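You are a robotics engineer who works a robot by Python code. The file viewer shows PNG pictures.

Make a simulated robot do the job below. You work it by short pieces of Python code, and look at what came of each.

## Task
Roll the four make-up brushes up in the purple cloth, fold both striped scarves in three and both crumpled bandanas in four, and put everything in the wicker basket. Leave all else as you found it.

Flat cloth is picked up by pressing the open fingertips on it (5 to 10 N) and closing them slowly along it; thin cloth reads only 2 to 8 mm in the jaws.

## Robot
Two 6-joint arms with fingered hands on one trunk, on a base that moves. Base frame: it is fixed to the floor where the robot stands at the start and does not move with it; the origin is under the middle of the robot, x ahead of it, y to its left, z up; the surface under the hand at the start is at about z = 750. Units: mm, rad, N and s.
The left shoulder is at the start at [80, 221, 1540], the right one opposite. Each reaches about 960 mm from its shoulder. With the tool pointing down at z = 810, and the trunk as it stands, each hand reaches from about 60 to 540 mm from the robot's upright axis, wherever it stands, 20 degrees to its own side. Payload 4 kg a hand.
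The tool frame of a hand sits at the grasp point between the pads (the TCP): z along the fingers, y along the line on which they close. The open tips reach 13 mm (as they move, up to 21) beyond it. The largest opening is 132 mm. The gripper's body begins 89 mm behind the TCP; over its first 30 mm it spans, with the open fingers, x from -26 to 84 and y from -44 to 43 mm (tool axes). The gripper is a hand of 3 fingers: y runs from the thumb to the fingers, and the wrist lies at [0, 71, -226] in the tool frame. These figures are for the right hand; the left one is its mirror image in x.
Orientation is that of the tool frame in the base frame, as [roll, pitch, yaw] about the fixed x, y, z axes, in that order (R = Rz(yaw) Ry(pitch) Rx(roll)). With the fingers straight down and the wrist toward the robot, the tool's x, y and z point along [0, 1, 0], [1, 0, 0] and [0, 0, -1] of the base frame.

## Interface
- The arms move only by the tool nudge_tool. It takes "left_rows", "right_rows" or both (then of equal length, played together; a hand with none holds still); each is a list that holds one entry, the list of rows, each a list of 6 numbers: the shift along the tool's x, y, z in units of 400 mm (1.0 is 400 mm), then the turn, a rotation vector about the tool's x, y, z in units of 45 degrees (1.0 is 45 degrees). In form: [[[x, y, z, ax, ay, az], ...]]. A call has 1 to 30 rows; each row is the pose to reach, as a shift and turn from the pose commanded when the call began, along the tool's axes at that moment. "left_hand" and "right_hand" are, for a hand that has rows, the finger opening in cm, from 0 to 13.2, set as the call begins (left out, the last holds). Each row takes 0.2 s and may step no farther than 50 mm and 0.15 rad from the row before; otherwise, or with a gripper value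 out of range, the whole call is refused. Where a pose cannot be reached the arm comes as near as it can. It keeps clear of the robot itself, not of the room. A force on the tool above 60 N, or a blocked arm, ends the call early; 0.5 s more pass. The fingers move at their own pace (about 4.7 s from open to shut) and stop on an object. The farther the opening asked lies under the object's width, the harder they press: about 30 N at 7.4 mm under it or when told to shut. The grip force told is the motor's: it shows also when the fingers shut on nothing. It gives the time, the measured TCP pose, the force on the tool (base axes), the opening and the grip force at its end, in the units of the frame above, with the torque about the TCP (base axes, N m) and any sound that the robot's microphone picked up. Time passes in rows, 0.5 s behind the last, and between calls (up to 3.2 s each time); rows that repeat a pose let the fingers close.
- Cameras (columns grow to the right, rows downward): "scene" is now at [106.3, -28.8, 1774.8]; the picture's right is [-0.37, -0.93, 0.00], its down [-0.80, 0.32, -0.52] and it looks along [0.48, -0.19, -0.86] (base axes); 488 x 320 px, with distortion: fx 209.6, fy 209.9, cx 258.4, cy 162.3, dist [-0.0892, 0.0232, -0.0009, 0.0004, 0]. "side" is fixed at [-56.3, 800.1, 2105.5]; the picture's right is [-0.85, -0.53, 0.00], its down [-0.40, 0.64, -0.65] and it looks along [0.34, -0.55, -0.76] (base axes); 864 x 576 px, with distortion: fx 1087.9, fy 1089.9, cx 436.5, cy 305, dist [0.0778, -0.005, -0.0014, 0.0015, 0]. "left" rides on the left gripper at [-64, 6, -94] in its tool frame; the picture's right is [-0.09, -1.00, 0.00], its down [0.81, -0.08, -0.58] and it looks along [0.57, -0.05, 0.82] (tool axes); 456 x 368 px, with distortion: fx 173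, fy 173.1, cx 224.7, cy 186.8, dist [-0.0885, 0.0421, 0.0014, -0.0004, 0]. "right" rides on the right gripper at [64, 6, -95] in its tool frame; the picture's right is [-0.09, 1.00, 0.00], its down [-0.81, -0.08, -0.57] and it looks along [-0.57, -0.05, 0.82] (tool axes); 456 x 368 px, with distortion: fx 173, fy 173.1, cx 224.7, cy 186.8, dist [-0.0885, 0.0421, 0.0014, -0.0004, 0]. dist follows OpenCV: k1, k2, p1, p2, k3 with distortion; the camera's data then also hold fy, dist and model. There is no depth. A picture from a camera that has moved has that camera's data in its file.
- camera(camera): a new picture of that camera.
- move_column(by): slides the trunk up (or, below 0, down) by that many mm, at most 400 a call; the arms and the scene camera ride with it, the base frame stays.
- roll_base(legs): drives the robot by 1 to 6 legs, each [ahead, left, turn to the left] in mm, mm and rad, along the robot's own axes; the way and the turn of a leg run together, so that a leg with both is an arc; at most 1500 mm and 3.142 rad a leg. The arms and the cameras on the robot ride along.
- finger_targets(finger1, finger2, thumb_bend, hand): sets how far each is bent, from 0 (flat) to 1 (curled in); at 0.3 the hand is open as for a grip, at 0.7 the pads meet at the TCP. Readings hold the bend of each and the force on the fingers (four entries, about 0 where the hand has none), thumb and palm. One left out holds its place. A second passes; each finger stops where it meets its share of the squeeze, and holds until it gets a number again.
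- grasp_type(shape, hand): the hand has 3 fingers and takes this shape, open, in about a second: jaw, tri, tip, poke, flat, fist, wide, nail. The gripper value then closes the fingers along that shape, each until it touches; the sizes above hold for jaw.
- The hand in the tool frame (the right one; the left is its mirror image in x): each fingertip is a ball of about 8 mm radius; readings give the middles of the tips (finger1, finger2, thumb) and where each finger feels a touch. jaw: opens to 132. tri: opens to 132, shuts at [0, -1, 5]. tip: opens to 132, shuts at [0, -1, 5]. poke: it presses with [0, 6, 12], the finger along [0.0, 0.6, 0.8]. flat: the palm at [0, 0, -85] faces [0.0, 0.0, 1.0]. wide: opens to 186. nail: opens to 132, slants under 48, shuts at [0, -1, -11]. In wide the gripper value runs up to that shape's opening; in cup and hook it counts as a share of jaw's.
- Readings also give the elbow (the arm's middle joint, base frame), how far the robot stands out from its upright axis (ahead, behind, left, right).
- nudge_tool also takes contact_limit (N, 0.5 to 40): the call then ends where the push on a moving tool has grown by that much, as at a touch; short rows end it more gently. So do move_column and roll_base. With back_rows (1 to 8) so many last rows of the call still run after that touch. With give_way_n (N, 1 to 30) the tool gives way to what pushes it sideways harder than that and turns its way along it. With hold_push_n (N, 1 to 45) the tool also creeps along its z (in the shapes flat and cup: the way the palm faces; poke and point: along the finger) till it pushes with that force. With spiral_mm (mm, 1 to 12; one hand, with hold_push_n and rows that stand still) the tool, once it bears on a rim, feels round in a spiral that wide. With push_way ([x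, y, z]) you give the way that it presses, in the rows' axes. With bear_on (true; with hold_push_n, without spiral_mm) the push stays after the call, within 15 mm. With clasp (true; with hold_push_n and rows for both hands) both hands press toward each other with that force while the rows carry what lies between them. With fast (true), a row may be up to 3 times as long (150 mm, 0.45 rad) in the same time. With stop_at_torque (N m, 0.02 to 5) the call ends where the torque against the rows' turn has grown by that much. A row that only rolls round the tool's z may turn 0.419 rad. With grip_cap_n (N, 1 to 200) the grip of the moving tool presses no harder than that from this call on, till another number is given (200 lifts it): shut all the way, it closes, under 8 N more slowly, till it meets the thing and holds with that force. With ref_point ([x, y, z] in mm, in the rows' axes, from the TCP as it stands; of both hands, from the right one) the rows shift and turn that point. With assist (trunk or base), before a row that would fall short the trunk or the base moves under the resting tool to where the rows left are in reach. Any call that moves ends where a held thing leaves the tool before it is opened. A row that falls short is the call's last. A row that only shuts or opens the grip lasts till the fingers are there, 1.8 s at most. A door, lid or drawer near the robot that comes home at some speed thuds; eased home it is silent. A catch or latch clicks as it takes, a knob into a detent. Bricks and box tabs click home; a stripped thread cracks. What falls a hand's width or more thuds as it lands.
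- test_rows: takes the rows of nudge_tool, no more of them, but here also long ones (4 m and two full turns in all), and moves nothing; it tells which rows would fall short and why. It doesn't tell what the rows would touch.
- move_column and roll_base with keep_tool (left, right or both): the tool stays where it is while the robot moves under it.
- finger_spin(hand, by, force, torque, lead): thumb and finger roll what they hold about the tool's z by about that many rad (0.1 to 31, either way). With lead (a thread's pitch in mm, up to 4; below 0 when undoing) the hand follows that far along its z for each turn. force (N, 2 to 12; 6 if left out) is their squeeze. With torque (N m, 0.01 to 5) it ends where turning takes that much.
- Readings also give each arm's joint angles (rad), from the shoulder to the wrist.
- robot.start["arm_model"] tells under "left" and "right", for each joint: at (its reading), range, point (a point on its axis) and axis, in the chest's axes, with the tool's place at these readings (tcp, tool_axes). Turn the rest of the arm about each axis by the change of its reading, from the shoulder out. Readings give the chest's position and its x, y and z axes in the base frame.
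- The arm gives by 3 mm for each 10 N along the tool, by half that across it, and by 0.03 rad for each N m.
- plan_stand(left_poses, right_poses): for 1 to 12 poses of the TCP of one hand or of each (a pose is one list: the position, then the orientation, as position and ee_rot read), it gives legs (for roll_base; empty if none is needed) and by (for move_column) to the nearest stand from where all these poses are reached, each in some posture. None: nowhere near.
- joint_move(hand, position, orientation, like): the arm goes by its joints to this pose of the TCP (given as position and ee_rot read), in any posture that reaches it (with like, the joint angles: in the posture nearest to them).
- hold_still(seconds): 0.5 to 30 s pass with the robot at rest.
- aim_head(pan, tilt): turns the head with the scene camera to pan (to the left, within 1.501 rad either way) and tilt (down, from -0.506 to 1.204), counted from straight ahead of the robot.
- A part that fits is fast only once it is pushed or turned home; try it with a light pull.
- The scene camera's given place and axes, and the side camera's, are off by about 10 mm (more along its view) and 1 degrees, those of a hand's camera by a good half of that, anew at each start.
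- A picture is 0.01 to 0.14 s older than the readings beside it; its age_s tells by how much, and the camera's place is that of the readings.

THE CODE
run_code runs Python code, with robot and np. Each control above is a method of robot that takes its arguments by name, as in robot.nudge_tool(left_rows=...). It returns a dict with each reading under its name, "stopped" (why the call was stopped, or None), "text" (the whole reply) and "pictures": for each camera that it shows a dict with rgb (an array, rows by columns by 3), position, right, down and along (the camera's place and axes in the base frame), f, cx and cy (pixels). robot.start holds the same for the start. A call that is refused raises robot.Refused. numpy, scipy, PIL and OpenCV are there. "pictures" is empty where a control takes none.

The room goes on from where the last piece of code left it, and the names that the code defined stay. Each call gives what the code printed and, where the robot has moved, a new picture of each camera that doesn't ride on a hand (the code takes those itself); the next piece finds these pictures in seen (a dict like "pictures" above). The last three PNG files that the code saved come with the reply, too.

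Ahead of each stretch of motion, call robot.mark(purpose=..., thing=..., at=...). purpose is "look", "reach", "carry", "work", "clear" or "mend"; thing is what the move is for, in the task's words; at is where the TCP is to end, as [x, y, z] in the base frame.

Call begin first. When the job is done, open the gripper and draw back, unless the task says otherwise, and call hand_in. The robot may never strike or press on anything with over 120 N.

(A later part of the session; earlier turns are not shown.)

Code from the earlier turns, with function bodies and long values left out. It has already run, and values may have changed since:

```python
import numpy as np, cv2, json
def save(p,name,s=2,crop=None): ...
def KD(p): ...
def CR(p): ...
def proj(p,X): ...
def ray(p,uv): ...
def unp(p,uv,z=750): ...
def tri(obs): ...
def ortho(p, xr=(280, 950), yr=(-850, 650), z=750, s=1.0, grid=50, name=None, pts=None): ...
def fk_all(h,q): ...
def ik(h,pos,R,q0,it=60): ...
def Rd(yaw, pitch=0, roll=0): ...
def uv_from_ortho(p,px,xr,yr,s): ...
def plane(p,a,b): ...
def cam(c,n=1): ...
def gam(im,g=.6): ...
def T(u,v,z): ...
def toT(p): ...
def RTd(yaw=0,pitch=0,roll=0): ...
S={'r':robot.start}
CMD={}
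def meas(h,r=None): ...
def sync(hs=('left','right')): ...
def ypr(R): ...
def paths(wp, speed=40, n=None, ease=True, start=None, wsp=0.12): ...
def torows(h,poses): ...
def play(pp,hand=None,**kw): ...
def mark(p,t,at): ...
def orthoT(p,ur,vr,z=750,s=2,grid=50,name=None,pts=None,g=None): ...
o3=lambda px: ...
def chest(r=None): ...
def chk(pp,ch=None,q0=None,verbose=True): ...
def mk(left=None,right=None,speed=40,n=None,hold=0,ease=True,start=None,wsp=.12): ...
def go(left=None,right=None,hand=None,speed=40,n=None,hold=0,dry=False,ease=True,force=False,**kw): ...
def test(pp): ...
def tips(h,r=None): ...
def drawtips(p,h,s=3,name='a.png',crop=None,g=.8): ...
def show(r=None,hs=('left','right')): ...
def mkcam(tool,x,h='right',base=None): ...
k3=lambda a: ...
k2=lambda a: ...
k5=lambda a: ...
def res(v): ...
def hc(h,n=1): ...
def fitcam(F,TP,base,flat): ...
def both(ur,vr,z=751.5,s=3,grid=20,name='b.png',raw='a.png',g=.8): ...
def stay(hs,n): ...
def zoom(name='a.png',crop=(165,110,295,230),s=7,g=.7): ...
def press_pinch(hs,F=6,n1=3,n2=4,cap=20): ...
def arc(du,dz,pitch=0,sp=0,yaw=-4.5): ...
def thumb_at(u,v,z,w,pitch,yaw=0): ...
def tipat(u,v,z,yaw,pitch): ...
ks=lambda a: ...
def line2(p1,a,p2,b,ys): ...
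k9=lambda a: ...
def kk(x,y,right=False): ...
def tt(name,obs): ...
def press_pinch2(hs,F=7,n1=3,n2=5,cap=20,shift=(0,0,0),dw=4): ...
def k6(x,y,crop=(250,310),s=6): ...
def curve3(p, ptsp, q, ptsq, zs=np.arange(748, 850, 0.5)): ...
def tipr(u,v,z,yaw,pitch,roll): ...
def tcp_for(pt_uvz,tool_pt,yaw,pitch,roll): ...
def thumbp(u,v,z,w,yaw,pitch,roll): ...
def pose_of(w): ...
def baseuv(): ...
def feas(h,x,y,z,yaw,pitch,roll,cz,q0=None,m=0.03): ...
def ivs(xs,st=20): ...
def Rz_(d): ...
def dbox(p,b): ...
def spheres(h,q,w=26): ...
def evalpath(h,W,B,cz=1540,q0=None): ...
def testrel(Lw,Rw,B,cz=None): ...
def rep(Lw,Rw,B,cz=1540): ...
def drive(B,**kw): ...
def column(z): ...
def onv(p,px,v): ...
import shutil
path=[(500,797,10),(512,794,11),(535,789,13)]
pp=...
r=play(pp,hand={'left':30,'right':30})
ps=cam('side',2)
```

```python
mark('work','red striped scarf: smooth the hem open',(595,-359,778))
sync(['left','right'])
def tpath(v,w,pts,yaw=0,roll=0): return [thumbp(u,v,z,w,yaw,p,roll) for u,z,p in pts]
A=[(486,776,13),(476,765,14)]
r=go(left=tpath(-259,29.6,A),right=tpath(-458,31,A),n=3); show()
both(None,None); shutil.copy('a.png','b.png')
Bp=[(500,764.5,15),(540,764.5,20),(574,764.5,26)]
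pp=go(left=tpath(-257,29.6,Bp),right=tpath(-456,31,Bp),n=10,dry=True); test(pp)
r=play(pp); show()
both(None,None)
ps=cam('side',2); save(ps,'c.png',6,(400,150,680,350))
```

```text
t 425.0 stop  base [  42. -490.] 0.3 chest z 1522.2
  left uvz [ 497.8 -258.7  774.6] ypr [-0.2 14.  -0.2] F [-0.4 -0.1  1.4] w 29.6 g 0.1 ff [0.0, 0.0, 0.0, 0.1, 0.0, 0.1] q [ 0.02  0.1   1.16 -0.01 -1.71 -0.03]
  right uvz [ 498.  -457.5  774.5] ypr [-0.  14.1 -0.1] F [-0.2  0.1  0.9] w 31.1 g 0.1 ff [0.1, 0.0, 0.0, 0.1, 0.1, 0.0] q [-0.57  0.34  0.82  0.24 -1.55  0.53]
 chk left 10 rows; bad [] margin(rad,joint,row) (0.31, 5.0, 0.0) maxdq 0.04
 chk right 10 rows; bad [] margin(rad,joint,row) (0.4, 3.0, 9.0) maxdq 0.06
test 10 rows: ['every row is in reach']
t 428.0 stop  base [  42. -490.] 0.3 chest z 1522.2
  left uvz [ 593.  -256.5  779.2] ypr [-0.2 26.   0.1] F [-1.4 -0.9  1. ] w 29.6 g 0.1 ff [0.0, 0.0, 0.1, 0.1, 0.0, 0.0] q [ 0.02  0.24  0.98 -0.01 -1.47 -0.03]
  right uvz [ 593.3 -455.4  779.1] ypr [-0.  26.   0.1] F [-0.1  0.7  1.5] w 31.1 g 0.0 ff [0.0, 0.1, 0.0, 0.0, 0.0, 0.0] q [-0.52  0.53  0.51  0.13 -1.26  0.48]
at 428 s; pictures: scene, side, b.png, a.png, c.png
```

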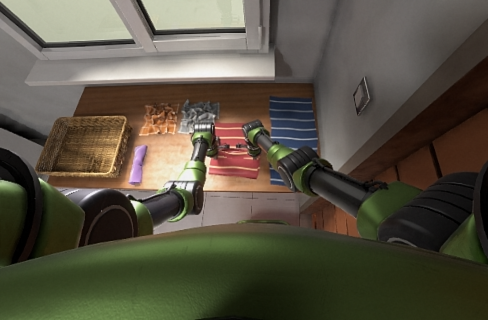

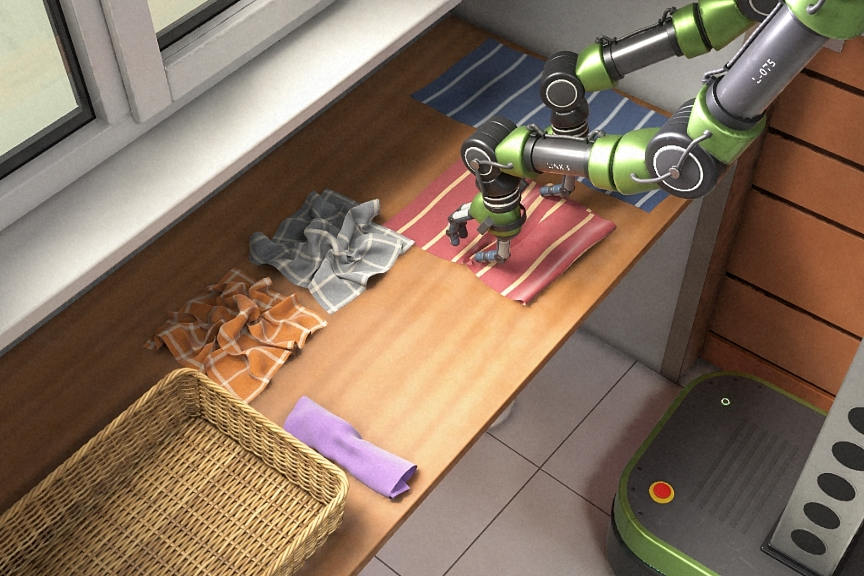

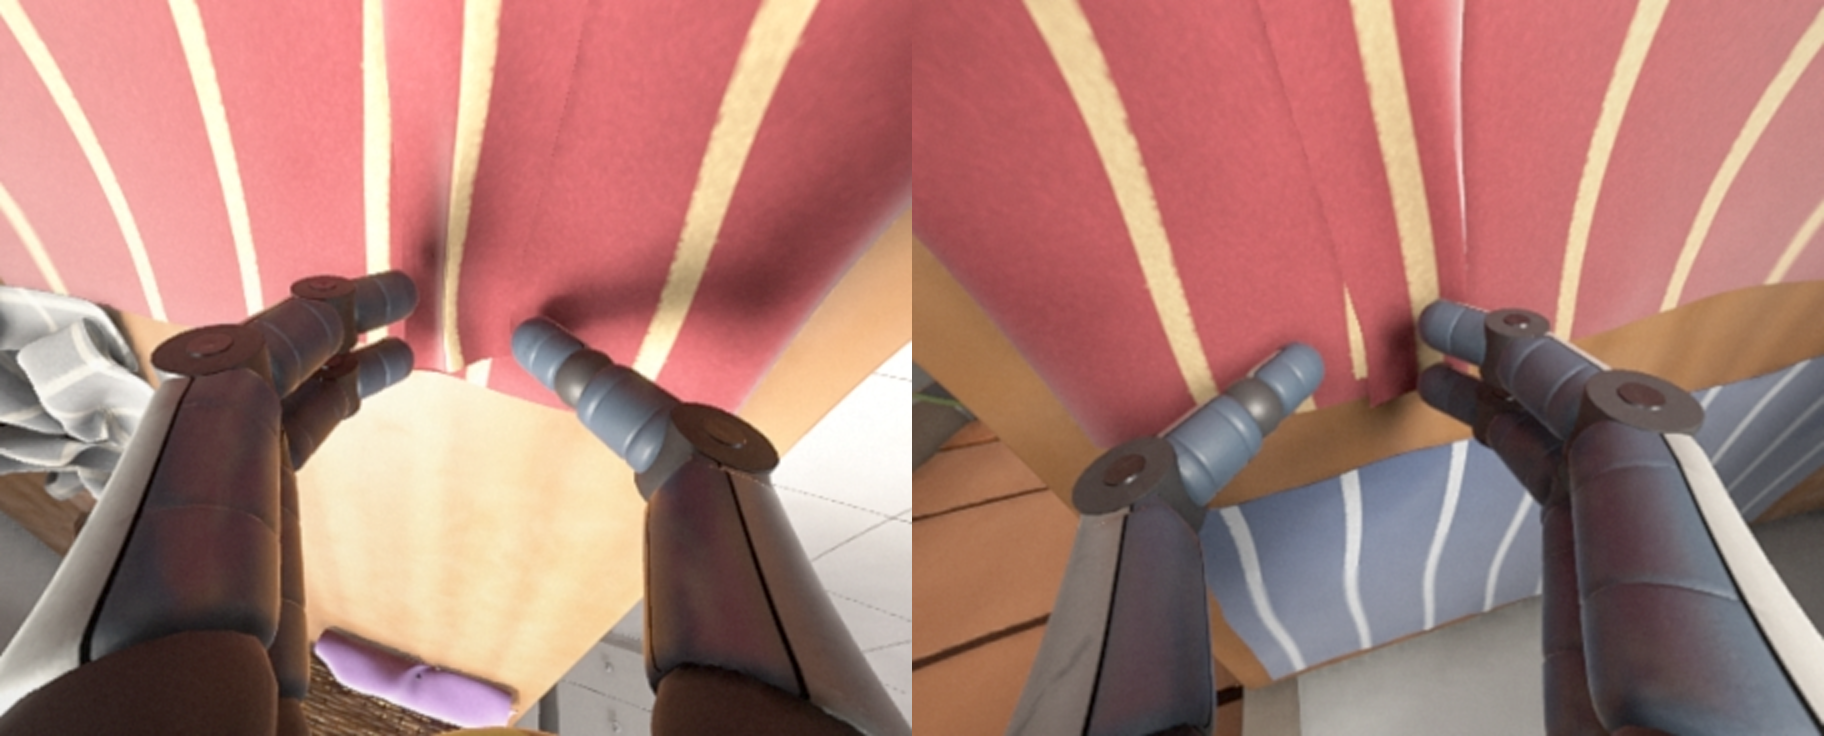

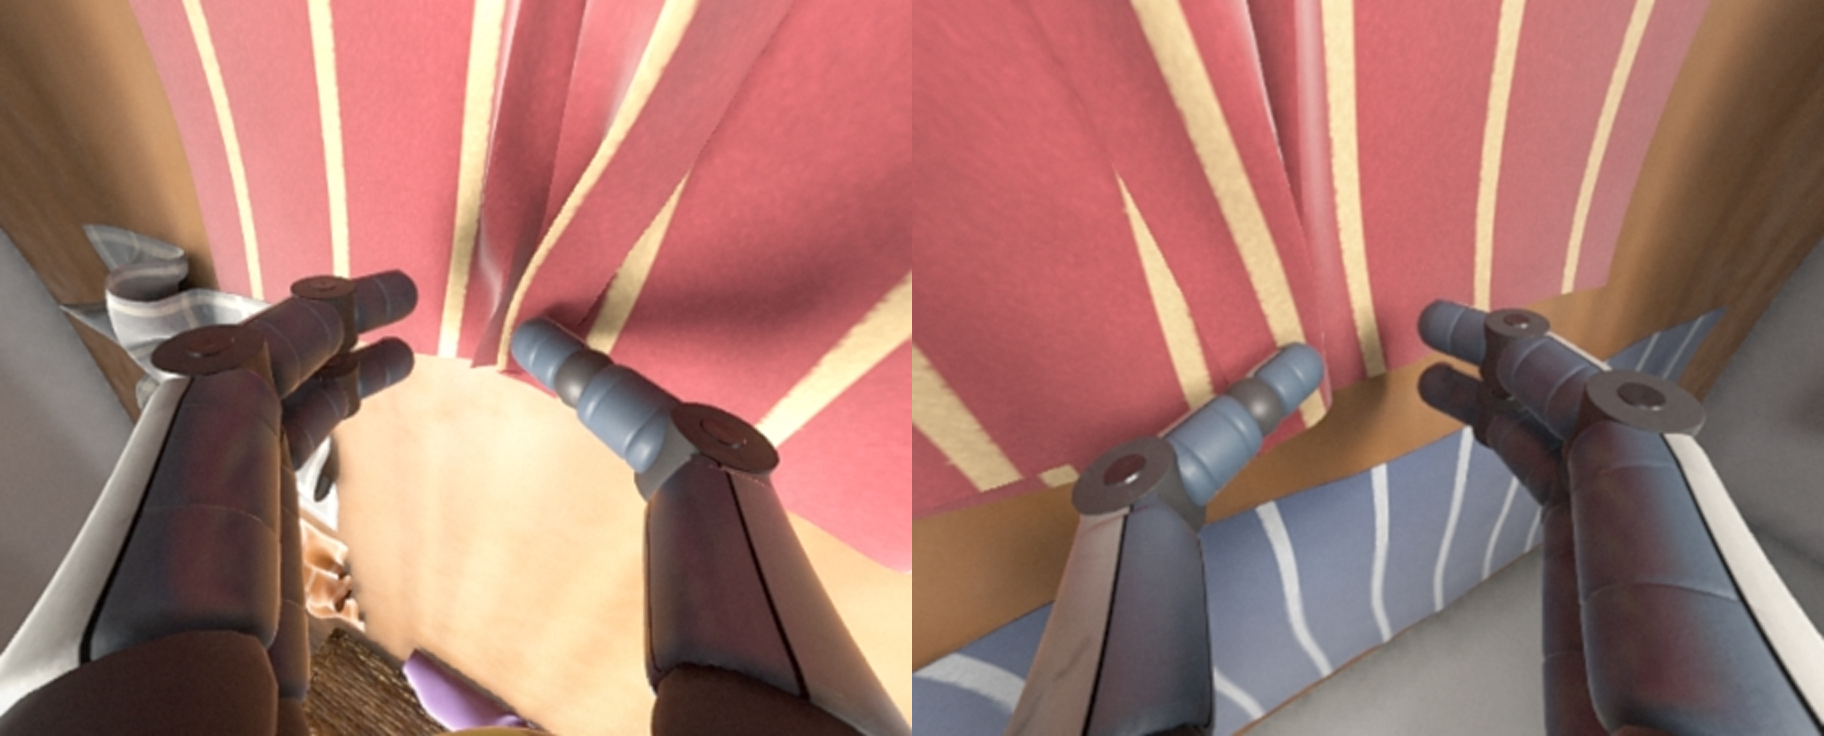

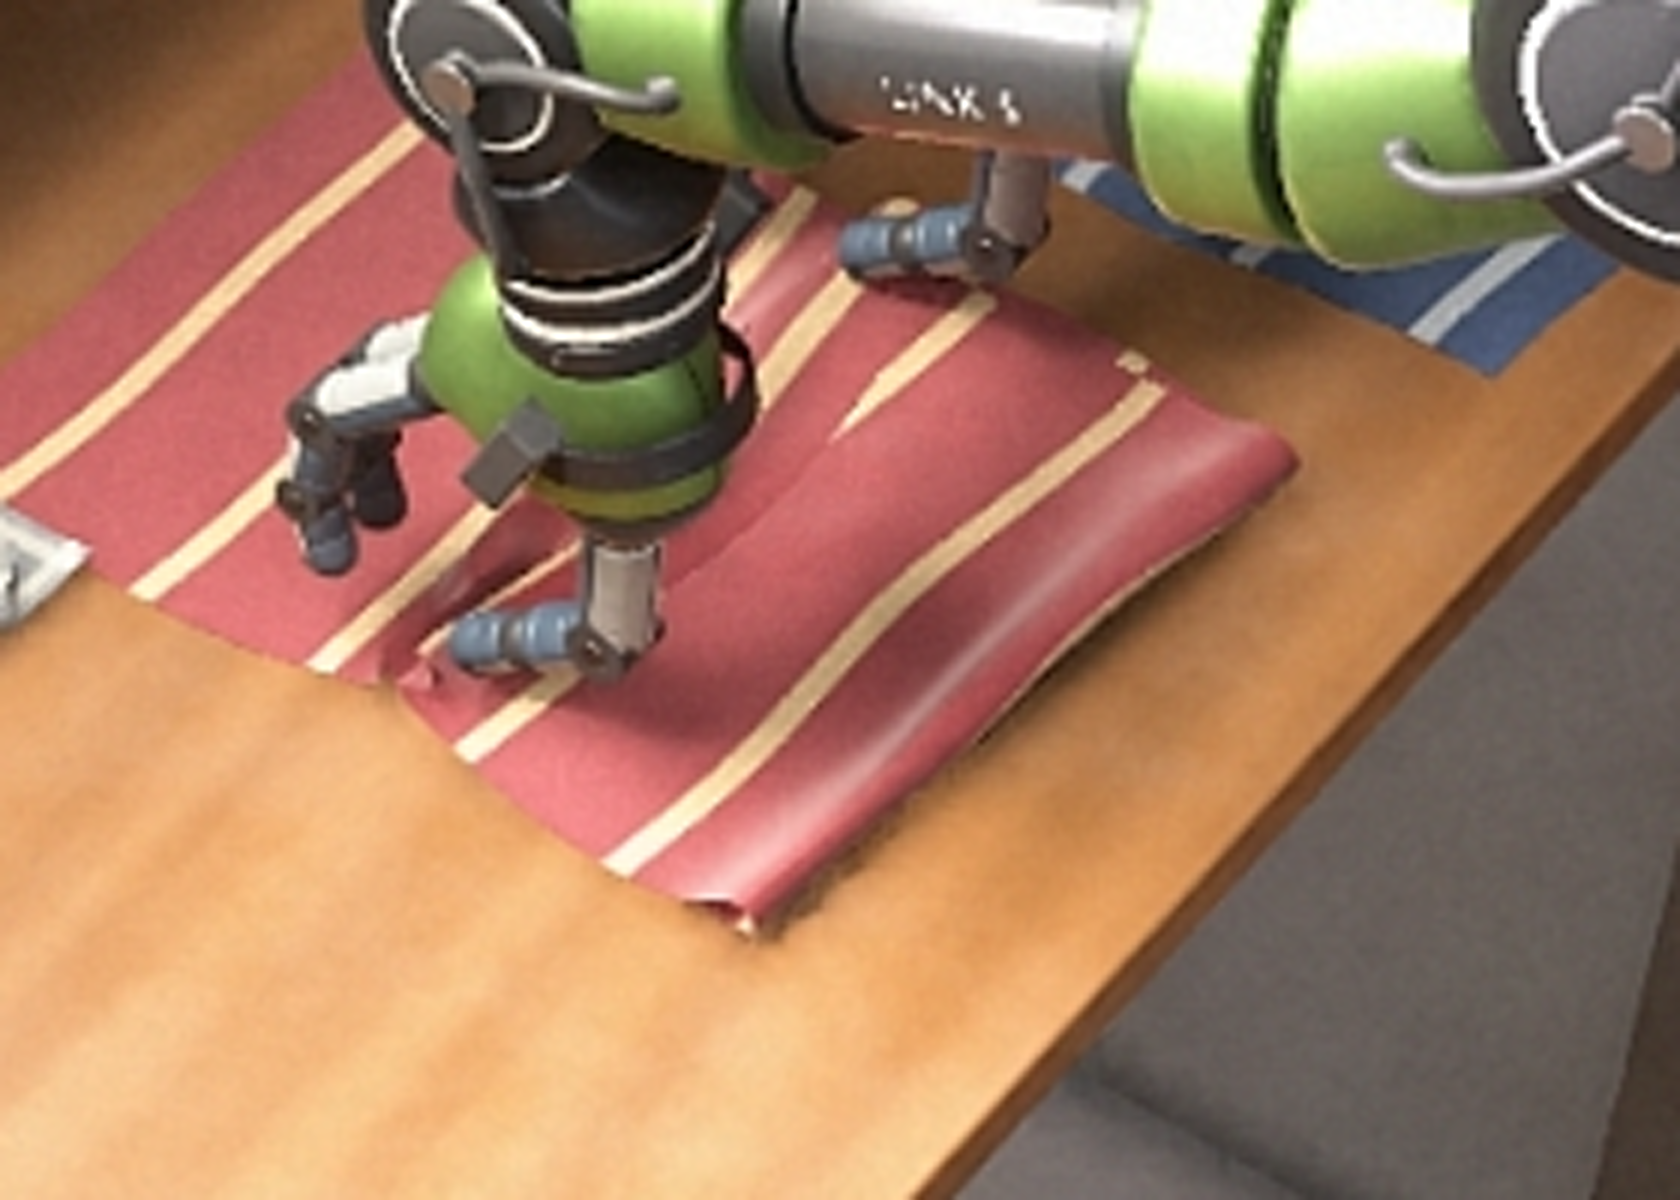

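```python
both((400,790),((-350,-200),(-520,-370)),z=756,s=3)
ps=cam('side',3); orthoT(ps,(380,800),(-530,-190),z=755,s=3,grid=20,name='c.png',g=0.8)
```

```text
at 428 s; pictures: a.png, b.png, c.png
```

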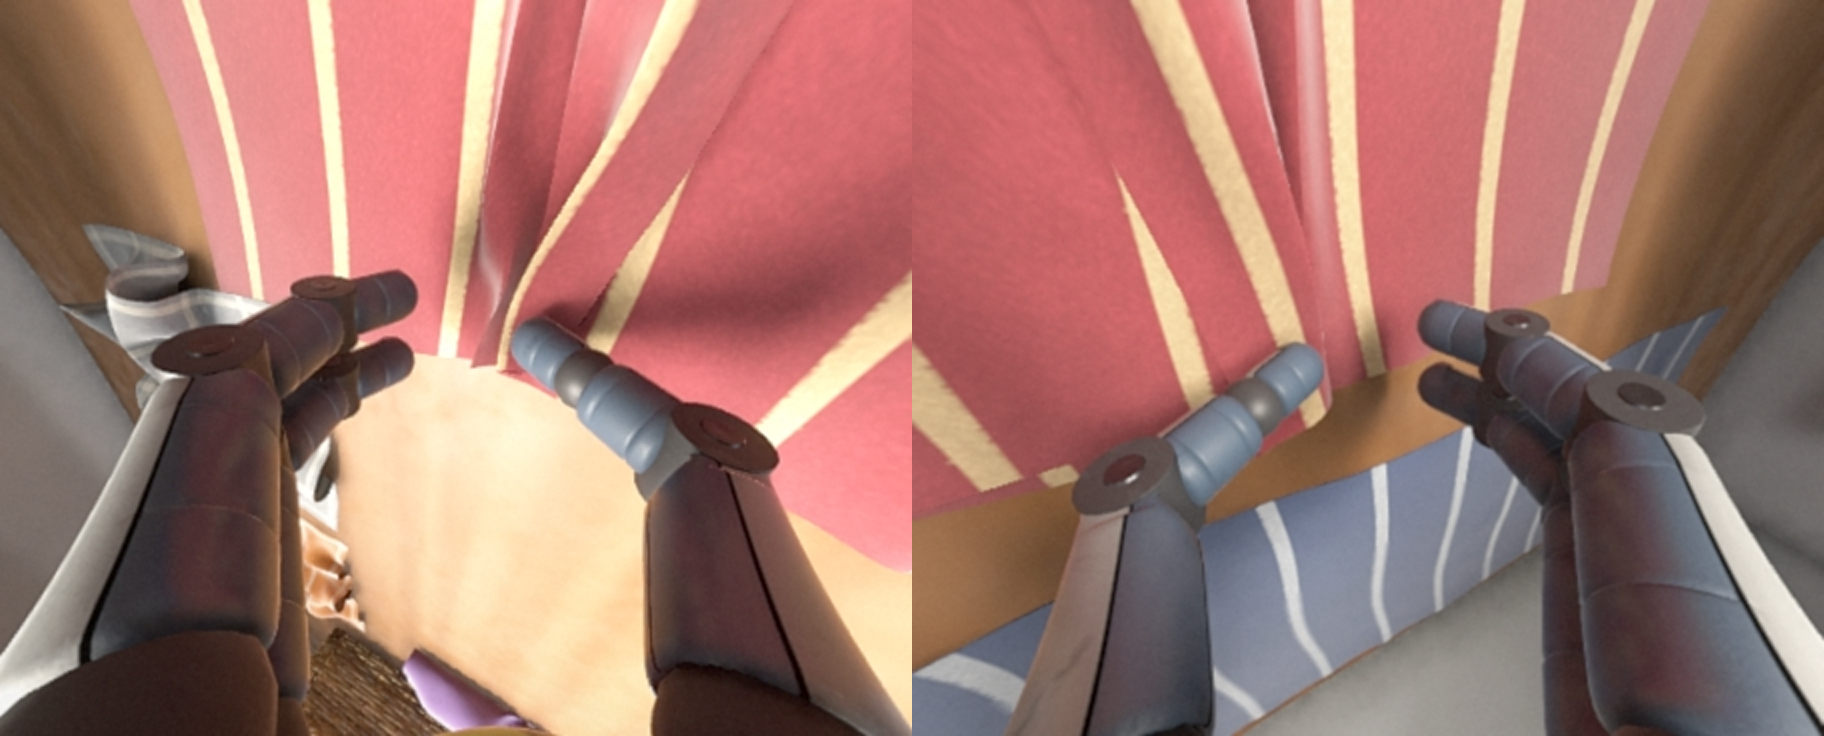

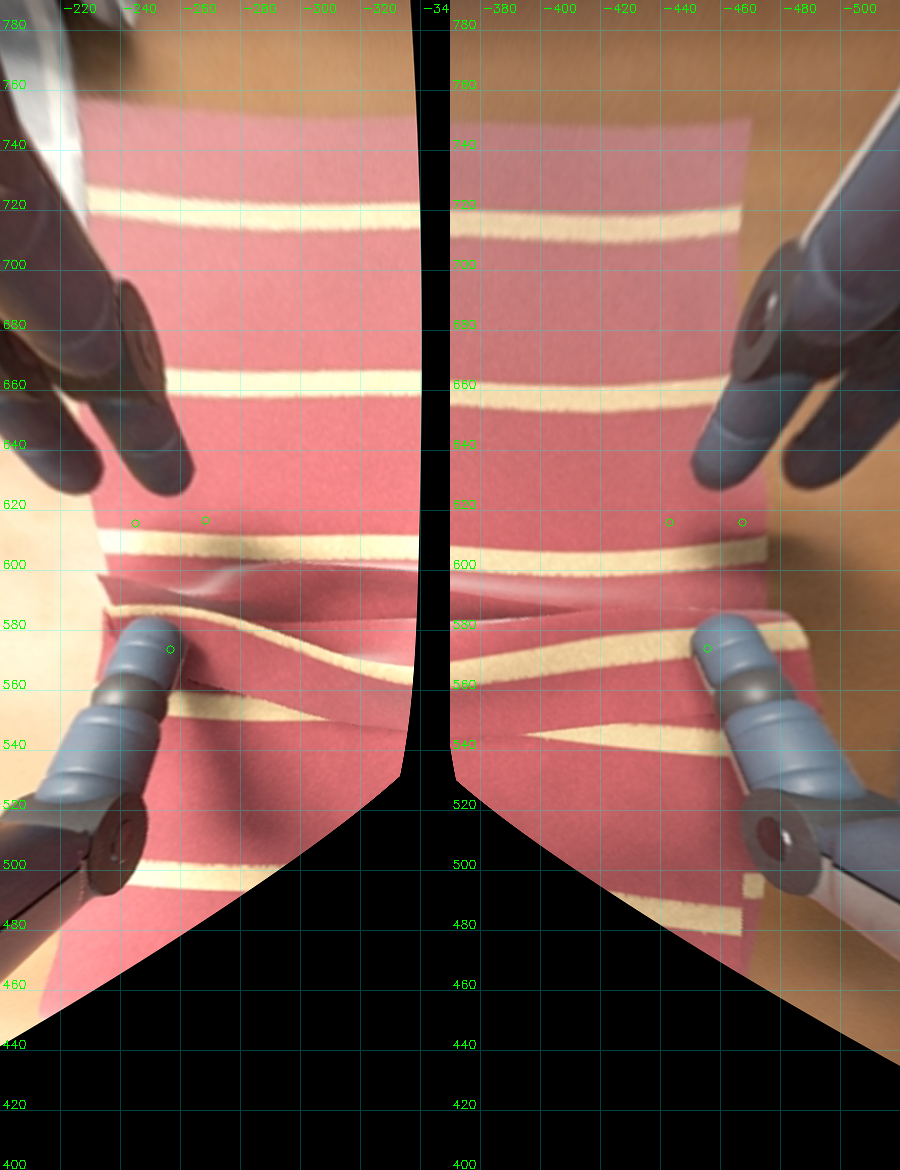

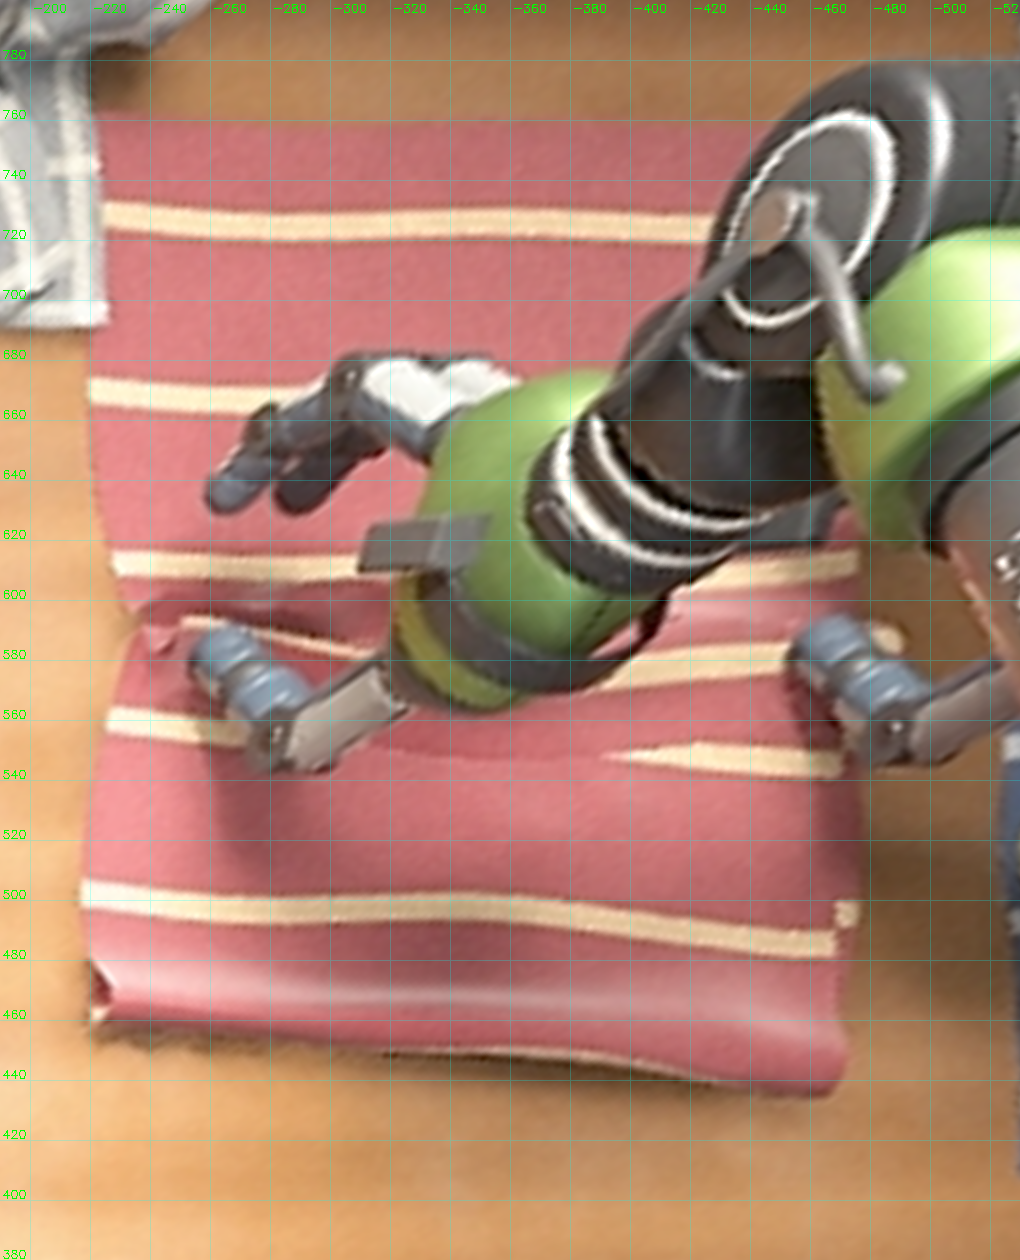

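```python
mark('mend','red striped scarf: ease the first fold back',(572,-350,800))
sync(['left','right'])
r=go(left=[(590,-256,792,0,24,0),(572,-254,808,0,16,0)],right=[(590,-455,792,0,24,0),(568,-447,808,0,18,0)],hand={'left':70,'right':70},n=7); show()
r=drive((285,-352,0),keep_tool='both'); print(r['stopped'],baseuv()); show()
both((420,700),((-340,-200),(-510,-370)),z=756,s=3.5)
```

```text
t 430.2 stop  base [  42. -490.] 0.3 chest z 1522.2
  left uvz [ 571.6 -254.4  808.1] ypr [ 0.1 16.2 -0.1] F [-0.3 -0.2  0.8] w 69.5 g 0.0 ff [0.1, 0.0, 0.1, 0.0, 0.1, 0.0] q [ 0.02  0.26  1.06 -0.01 -1.73 -0.03]
  right uvz [ 567.5 -446.7  808.1] ypr [-0.  18.2 -0.1] F [ 0.8 -0.1  0.9] w 69.1 g 0.1 ff [0.0, 0.0, 0.0, 0.0, 0.0, 0.0] q [-0.54  0.48  0.72  0.19 -1.52  0.5 ]
None (array([ 282.1499036 , -355.62216171]), np.float64(0.44067562333567345))
t 436.4 stop  base [ 282. -356.] 0.4 chest z 1522.2
  left uvz [ 569.  -256.3  808.2] ypr [ 0.1 16.3 -0.1] F [-0.6  0.   0.9] w 69.5 g 0.1 ff [0.0, 0.0, 0.0, 0.1, 0.1, 0.0] q [-0.54 -0.32  1.68  0.21 -1.72  0.52]
  right uvz [ 564.6 -449.2  808.9] ypr [ 0.1 18.3  0. ] F [ 0.5 -0.2  1.4] w 69.1 g 0.1 ff [0.0, 0.0, 0.1, 0.1, 0.0, 0.0] q [-0.56 -0.35  1.7   0.2  -1.67  0.55]
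at 436 s; pictures: scene, side, a.png, b.png
```

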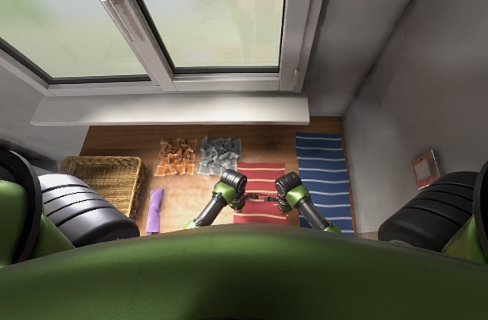

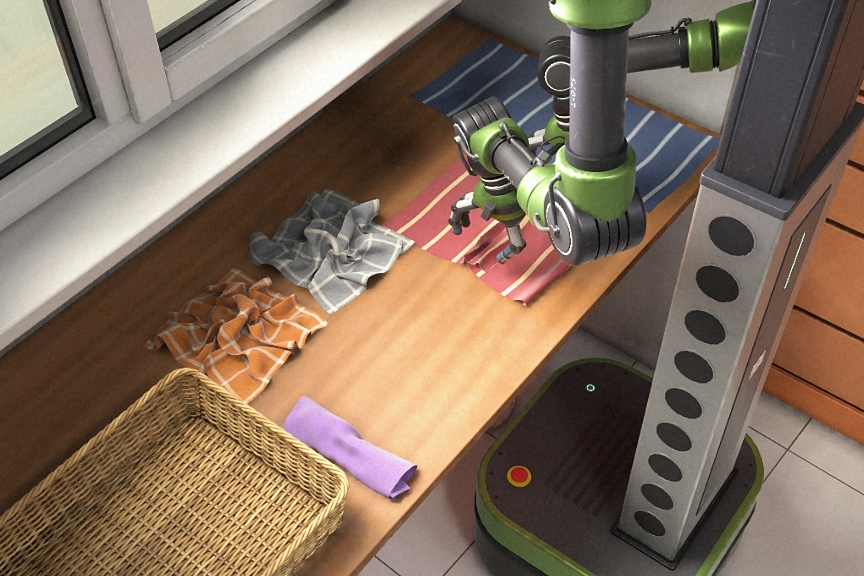

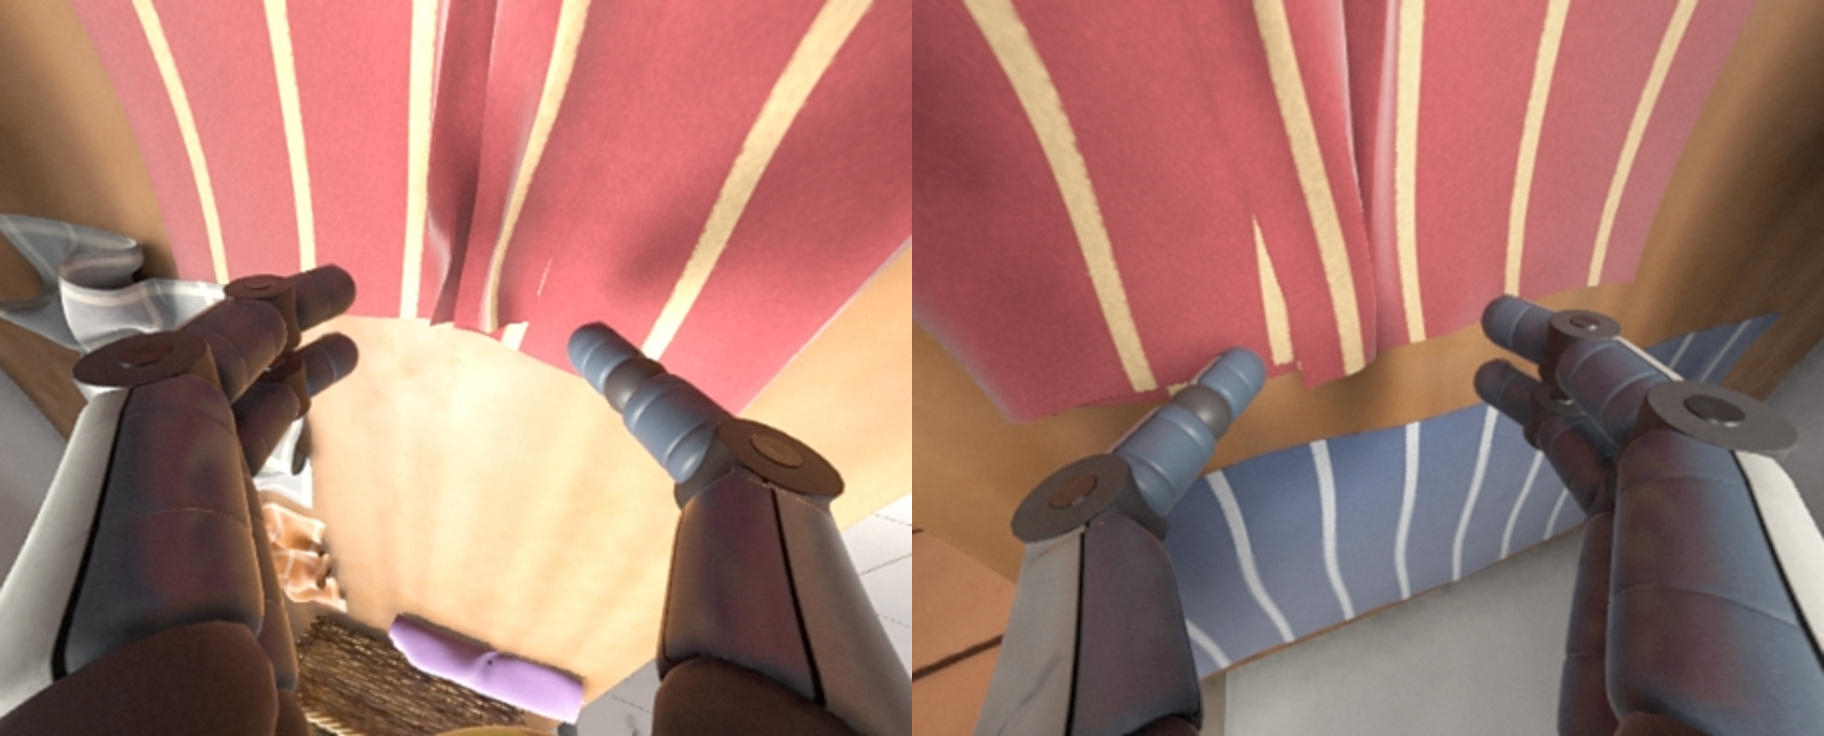

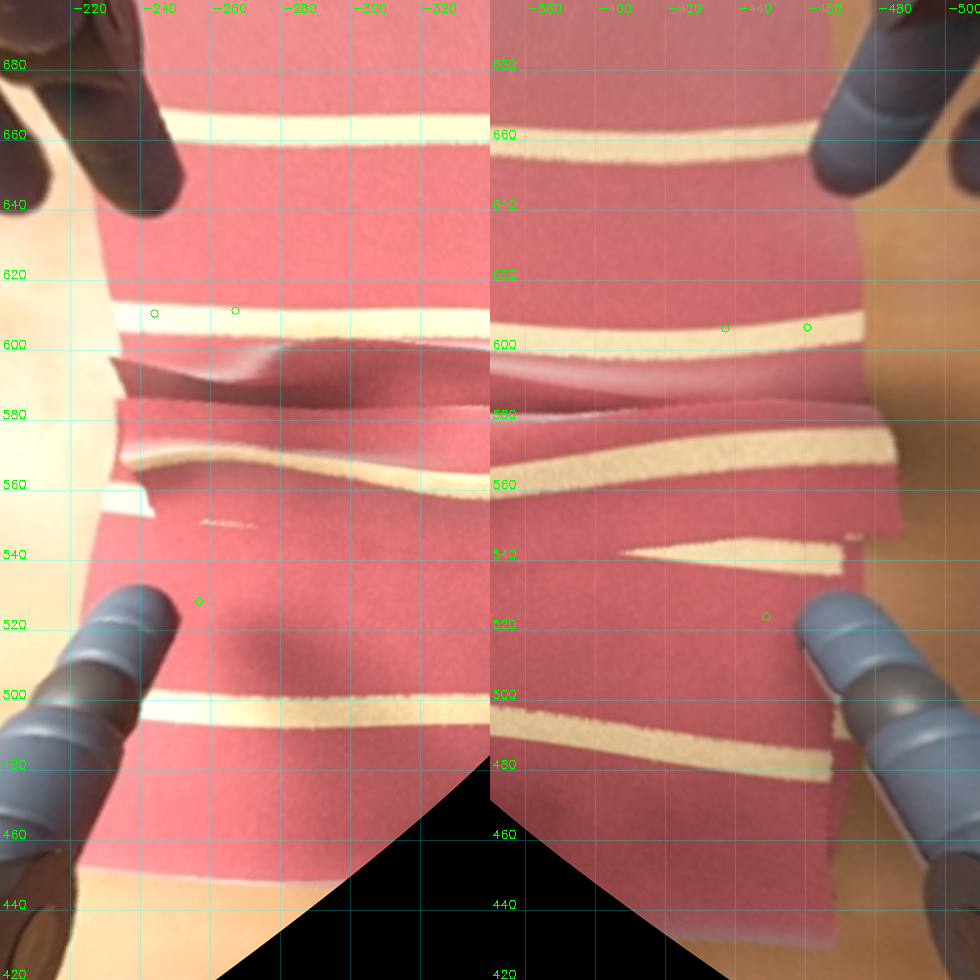

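```python
sync(['left','right'])
r=go(left=[(573,-257,767.5,0,0,0)],right=[(568.5,-447,767.5,0,0,0)],n=5); show()
r=play(stay(['left','right'],3),hold_push_n=6); show(); print(r['left_torque'],r['right_torque'])
sync(['left','right'])
zl=meas('left'); print(zl)
```

```text
t 438.8 stop  base [ 282. -356.] 0.4 chest z 1522.2
  left uvz [ 574.3 -256.   766.9] ypr [ 0.2  0.1 -0.2] F [-0.9  0.   0.1] w 69.5 g 0.1 ff [0.0, 0.0, 0.0, 0.0, 0.0, 0.0] q [-0.42 -0.1   1.33  0.28 -1.86  0.4 ]
  right uvz [ 569.9 -445.3  766.3] ypr [ 0.1 -0.1 -0.1] F [-1.1  0.3 -0.3] w 69.3 g 0.0 ff [0.0, 0.1, 0.0, 0.0, 0.0, 0.0] q [-0.43 -0.11  1.33  0.29 -1.86  0.43]
t 440.0 stop  base [ 282. -356.] 0.4 chest z 1522.4
  left uvz [ 574.4 -256.1  764.8] ypr [ 0.2  0.1 -0.2] F [-0.9  1.   8.6] w 69.5 g 0.0 ff [0.0, 0.0, 0.0, 0.0, 0.1, 0.0] q [-0.42 -0.1   1.31  0.27 -1.86  0.4 ]
  right uvz [ 569.9 -445.   764.4] ypr [ 0.2 -0.1 -0. ] F [-2.  -1.1 10.6] w 69.1 g 0.2 ff [0.1, 0.1, 0.1, 0.1, 0.0, 0.0] q [-0.43 -0.11  1.32  0.29 -1.85  0.42]
  extra {'left_mean force': [-0.72, 0.54, 4.99], 'right_mean force': [-1.33, -0.36, 5.37]}
[0.16, -0.08, -0.01] [-0.15, -0.23, 0.04]
(array([ 547. , -310.4,  764.8]), array([[ 0.09365843,  0.99560353,  0.00130468],
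       [ 0.99559987, -0.09365398, -0.00313597],
       [-0.003     ,  0.00159265, -0.99999423]]))
at 440 s; pictures: scene, side
```

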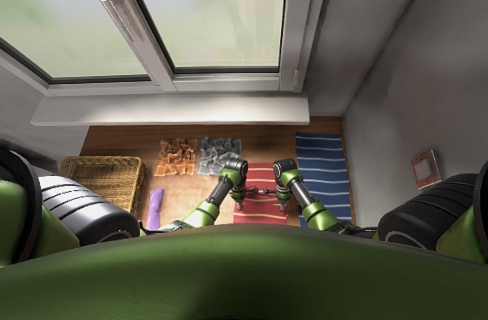

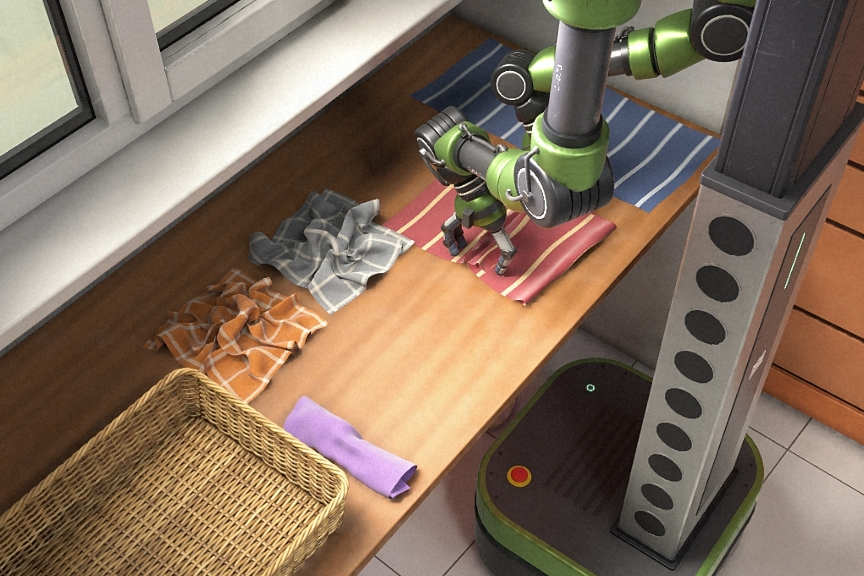

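```python
def rel(hs_d,n):
    # hs_d: {hand:(du,dv,dz)} straight relative move in n equal rows
    pp={}
    for h,d in hs_d.items():
        p0,R0=CMD[h]; dd=np.array(T(d[0],d[1],d[2]))
        pp[h]=[(p0+dd*(i+1)/n,R0.copy()) for i in range(n)]
    return pp
print(np.round(T(10,0,0),2))
pp=rel({'left':(-31,0,0),'right':(-28,0,0)},11)
r=play(pp,hand={'left':131,'right':125},hold_push_n=5); show(); print(r['left_torque'],r['right_torque'],r['left_fingertips'],r['right_fingertips'])
both((380,680),((-340,-200),(-510,-370)),z=754,s=3.5)
ps=cam('side',2); save(ps,'c.png',6,(400,150,680,350))
```

```text
[ 9.95 -0.97  0.  ]
t 442.9 stop  base [ 282. -356.] 0.4 chest z 1522.1
  left uvz [ 543.4 -256.4  763.7] ypr [ 0.2  0.2 -0.2] F [ 1.3 -0.1  3.2] w 129.8 g 0.0 ff [0.0, 0.0, 0.0, 0.0, 0.0, 0.1] q [-0.47 -0.17  1.38  0.3  -1.84  0.44]
  right uvz [ 542.4 -444.8  763.9] ypr [ 0.1 -0.1 -0. ] F [-0.5  0.8  3.6] w 125.6 g 0.0 ff [0.1, 0.2, 0.0, 0.0, 0.0, 0.0] q [-0.47 -0.18  1.38  0.31 -1.84  0.46]
[0.06, -0.01, 0.0] [-0.11, -0.19, 0.02] [[-12.3, 73.7, 4.8], [11.7, 71.9, 5.1], [0.7, -74.6, 3.9]] [[12.4, 69.4, 6.3], [-11.9, 69.7, 5.8], [0.4, -72.2, 3.8]]
at 443 s; pictures: scene, side, a.png, b.png, c.png
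```

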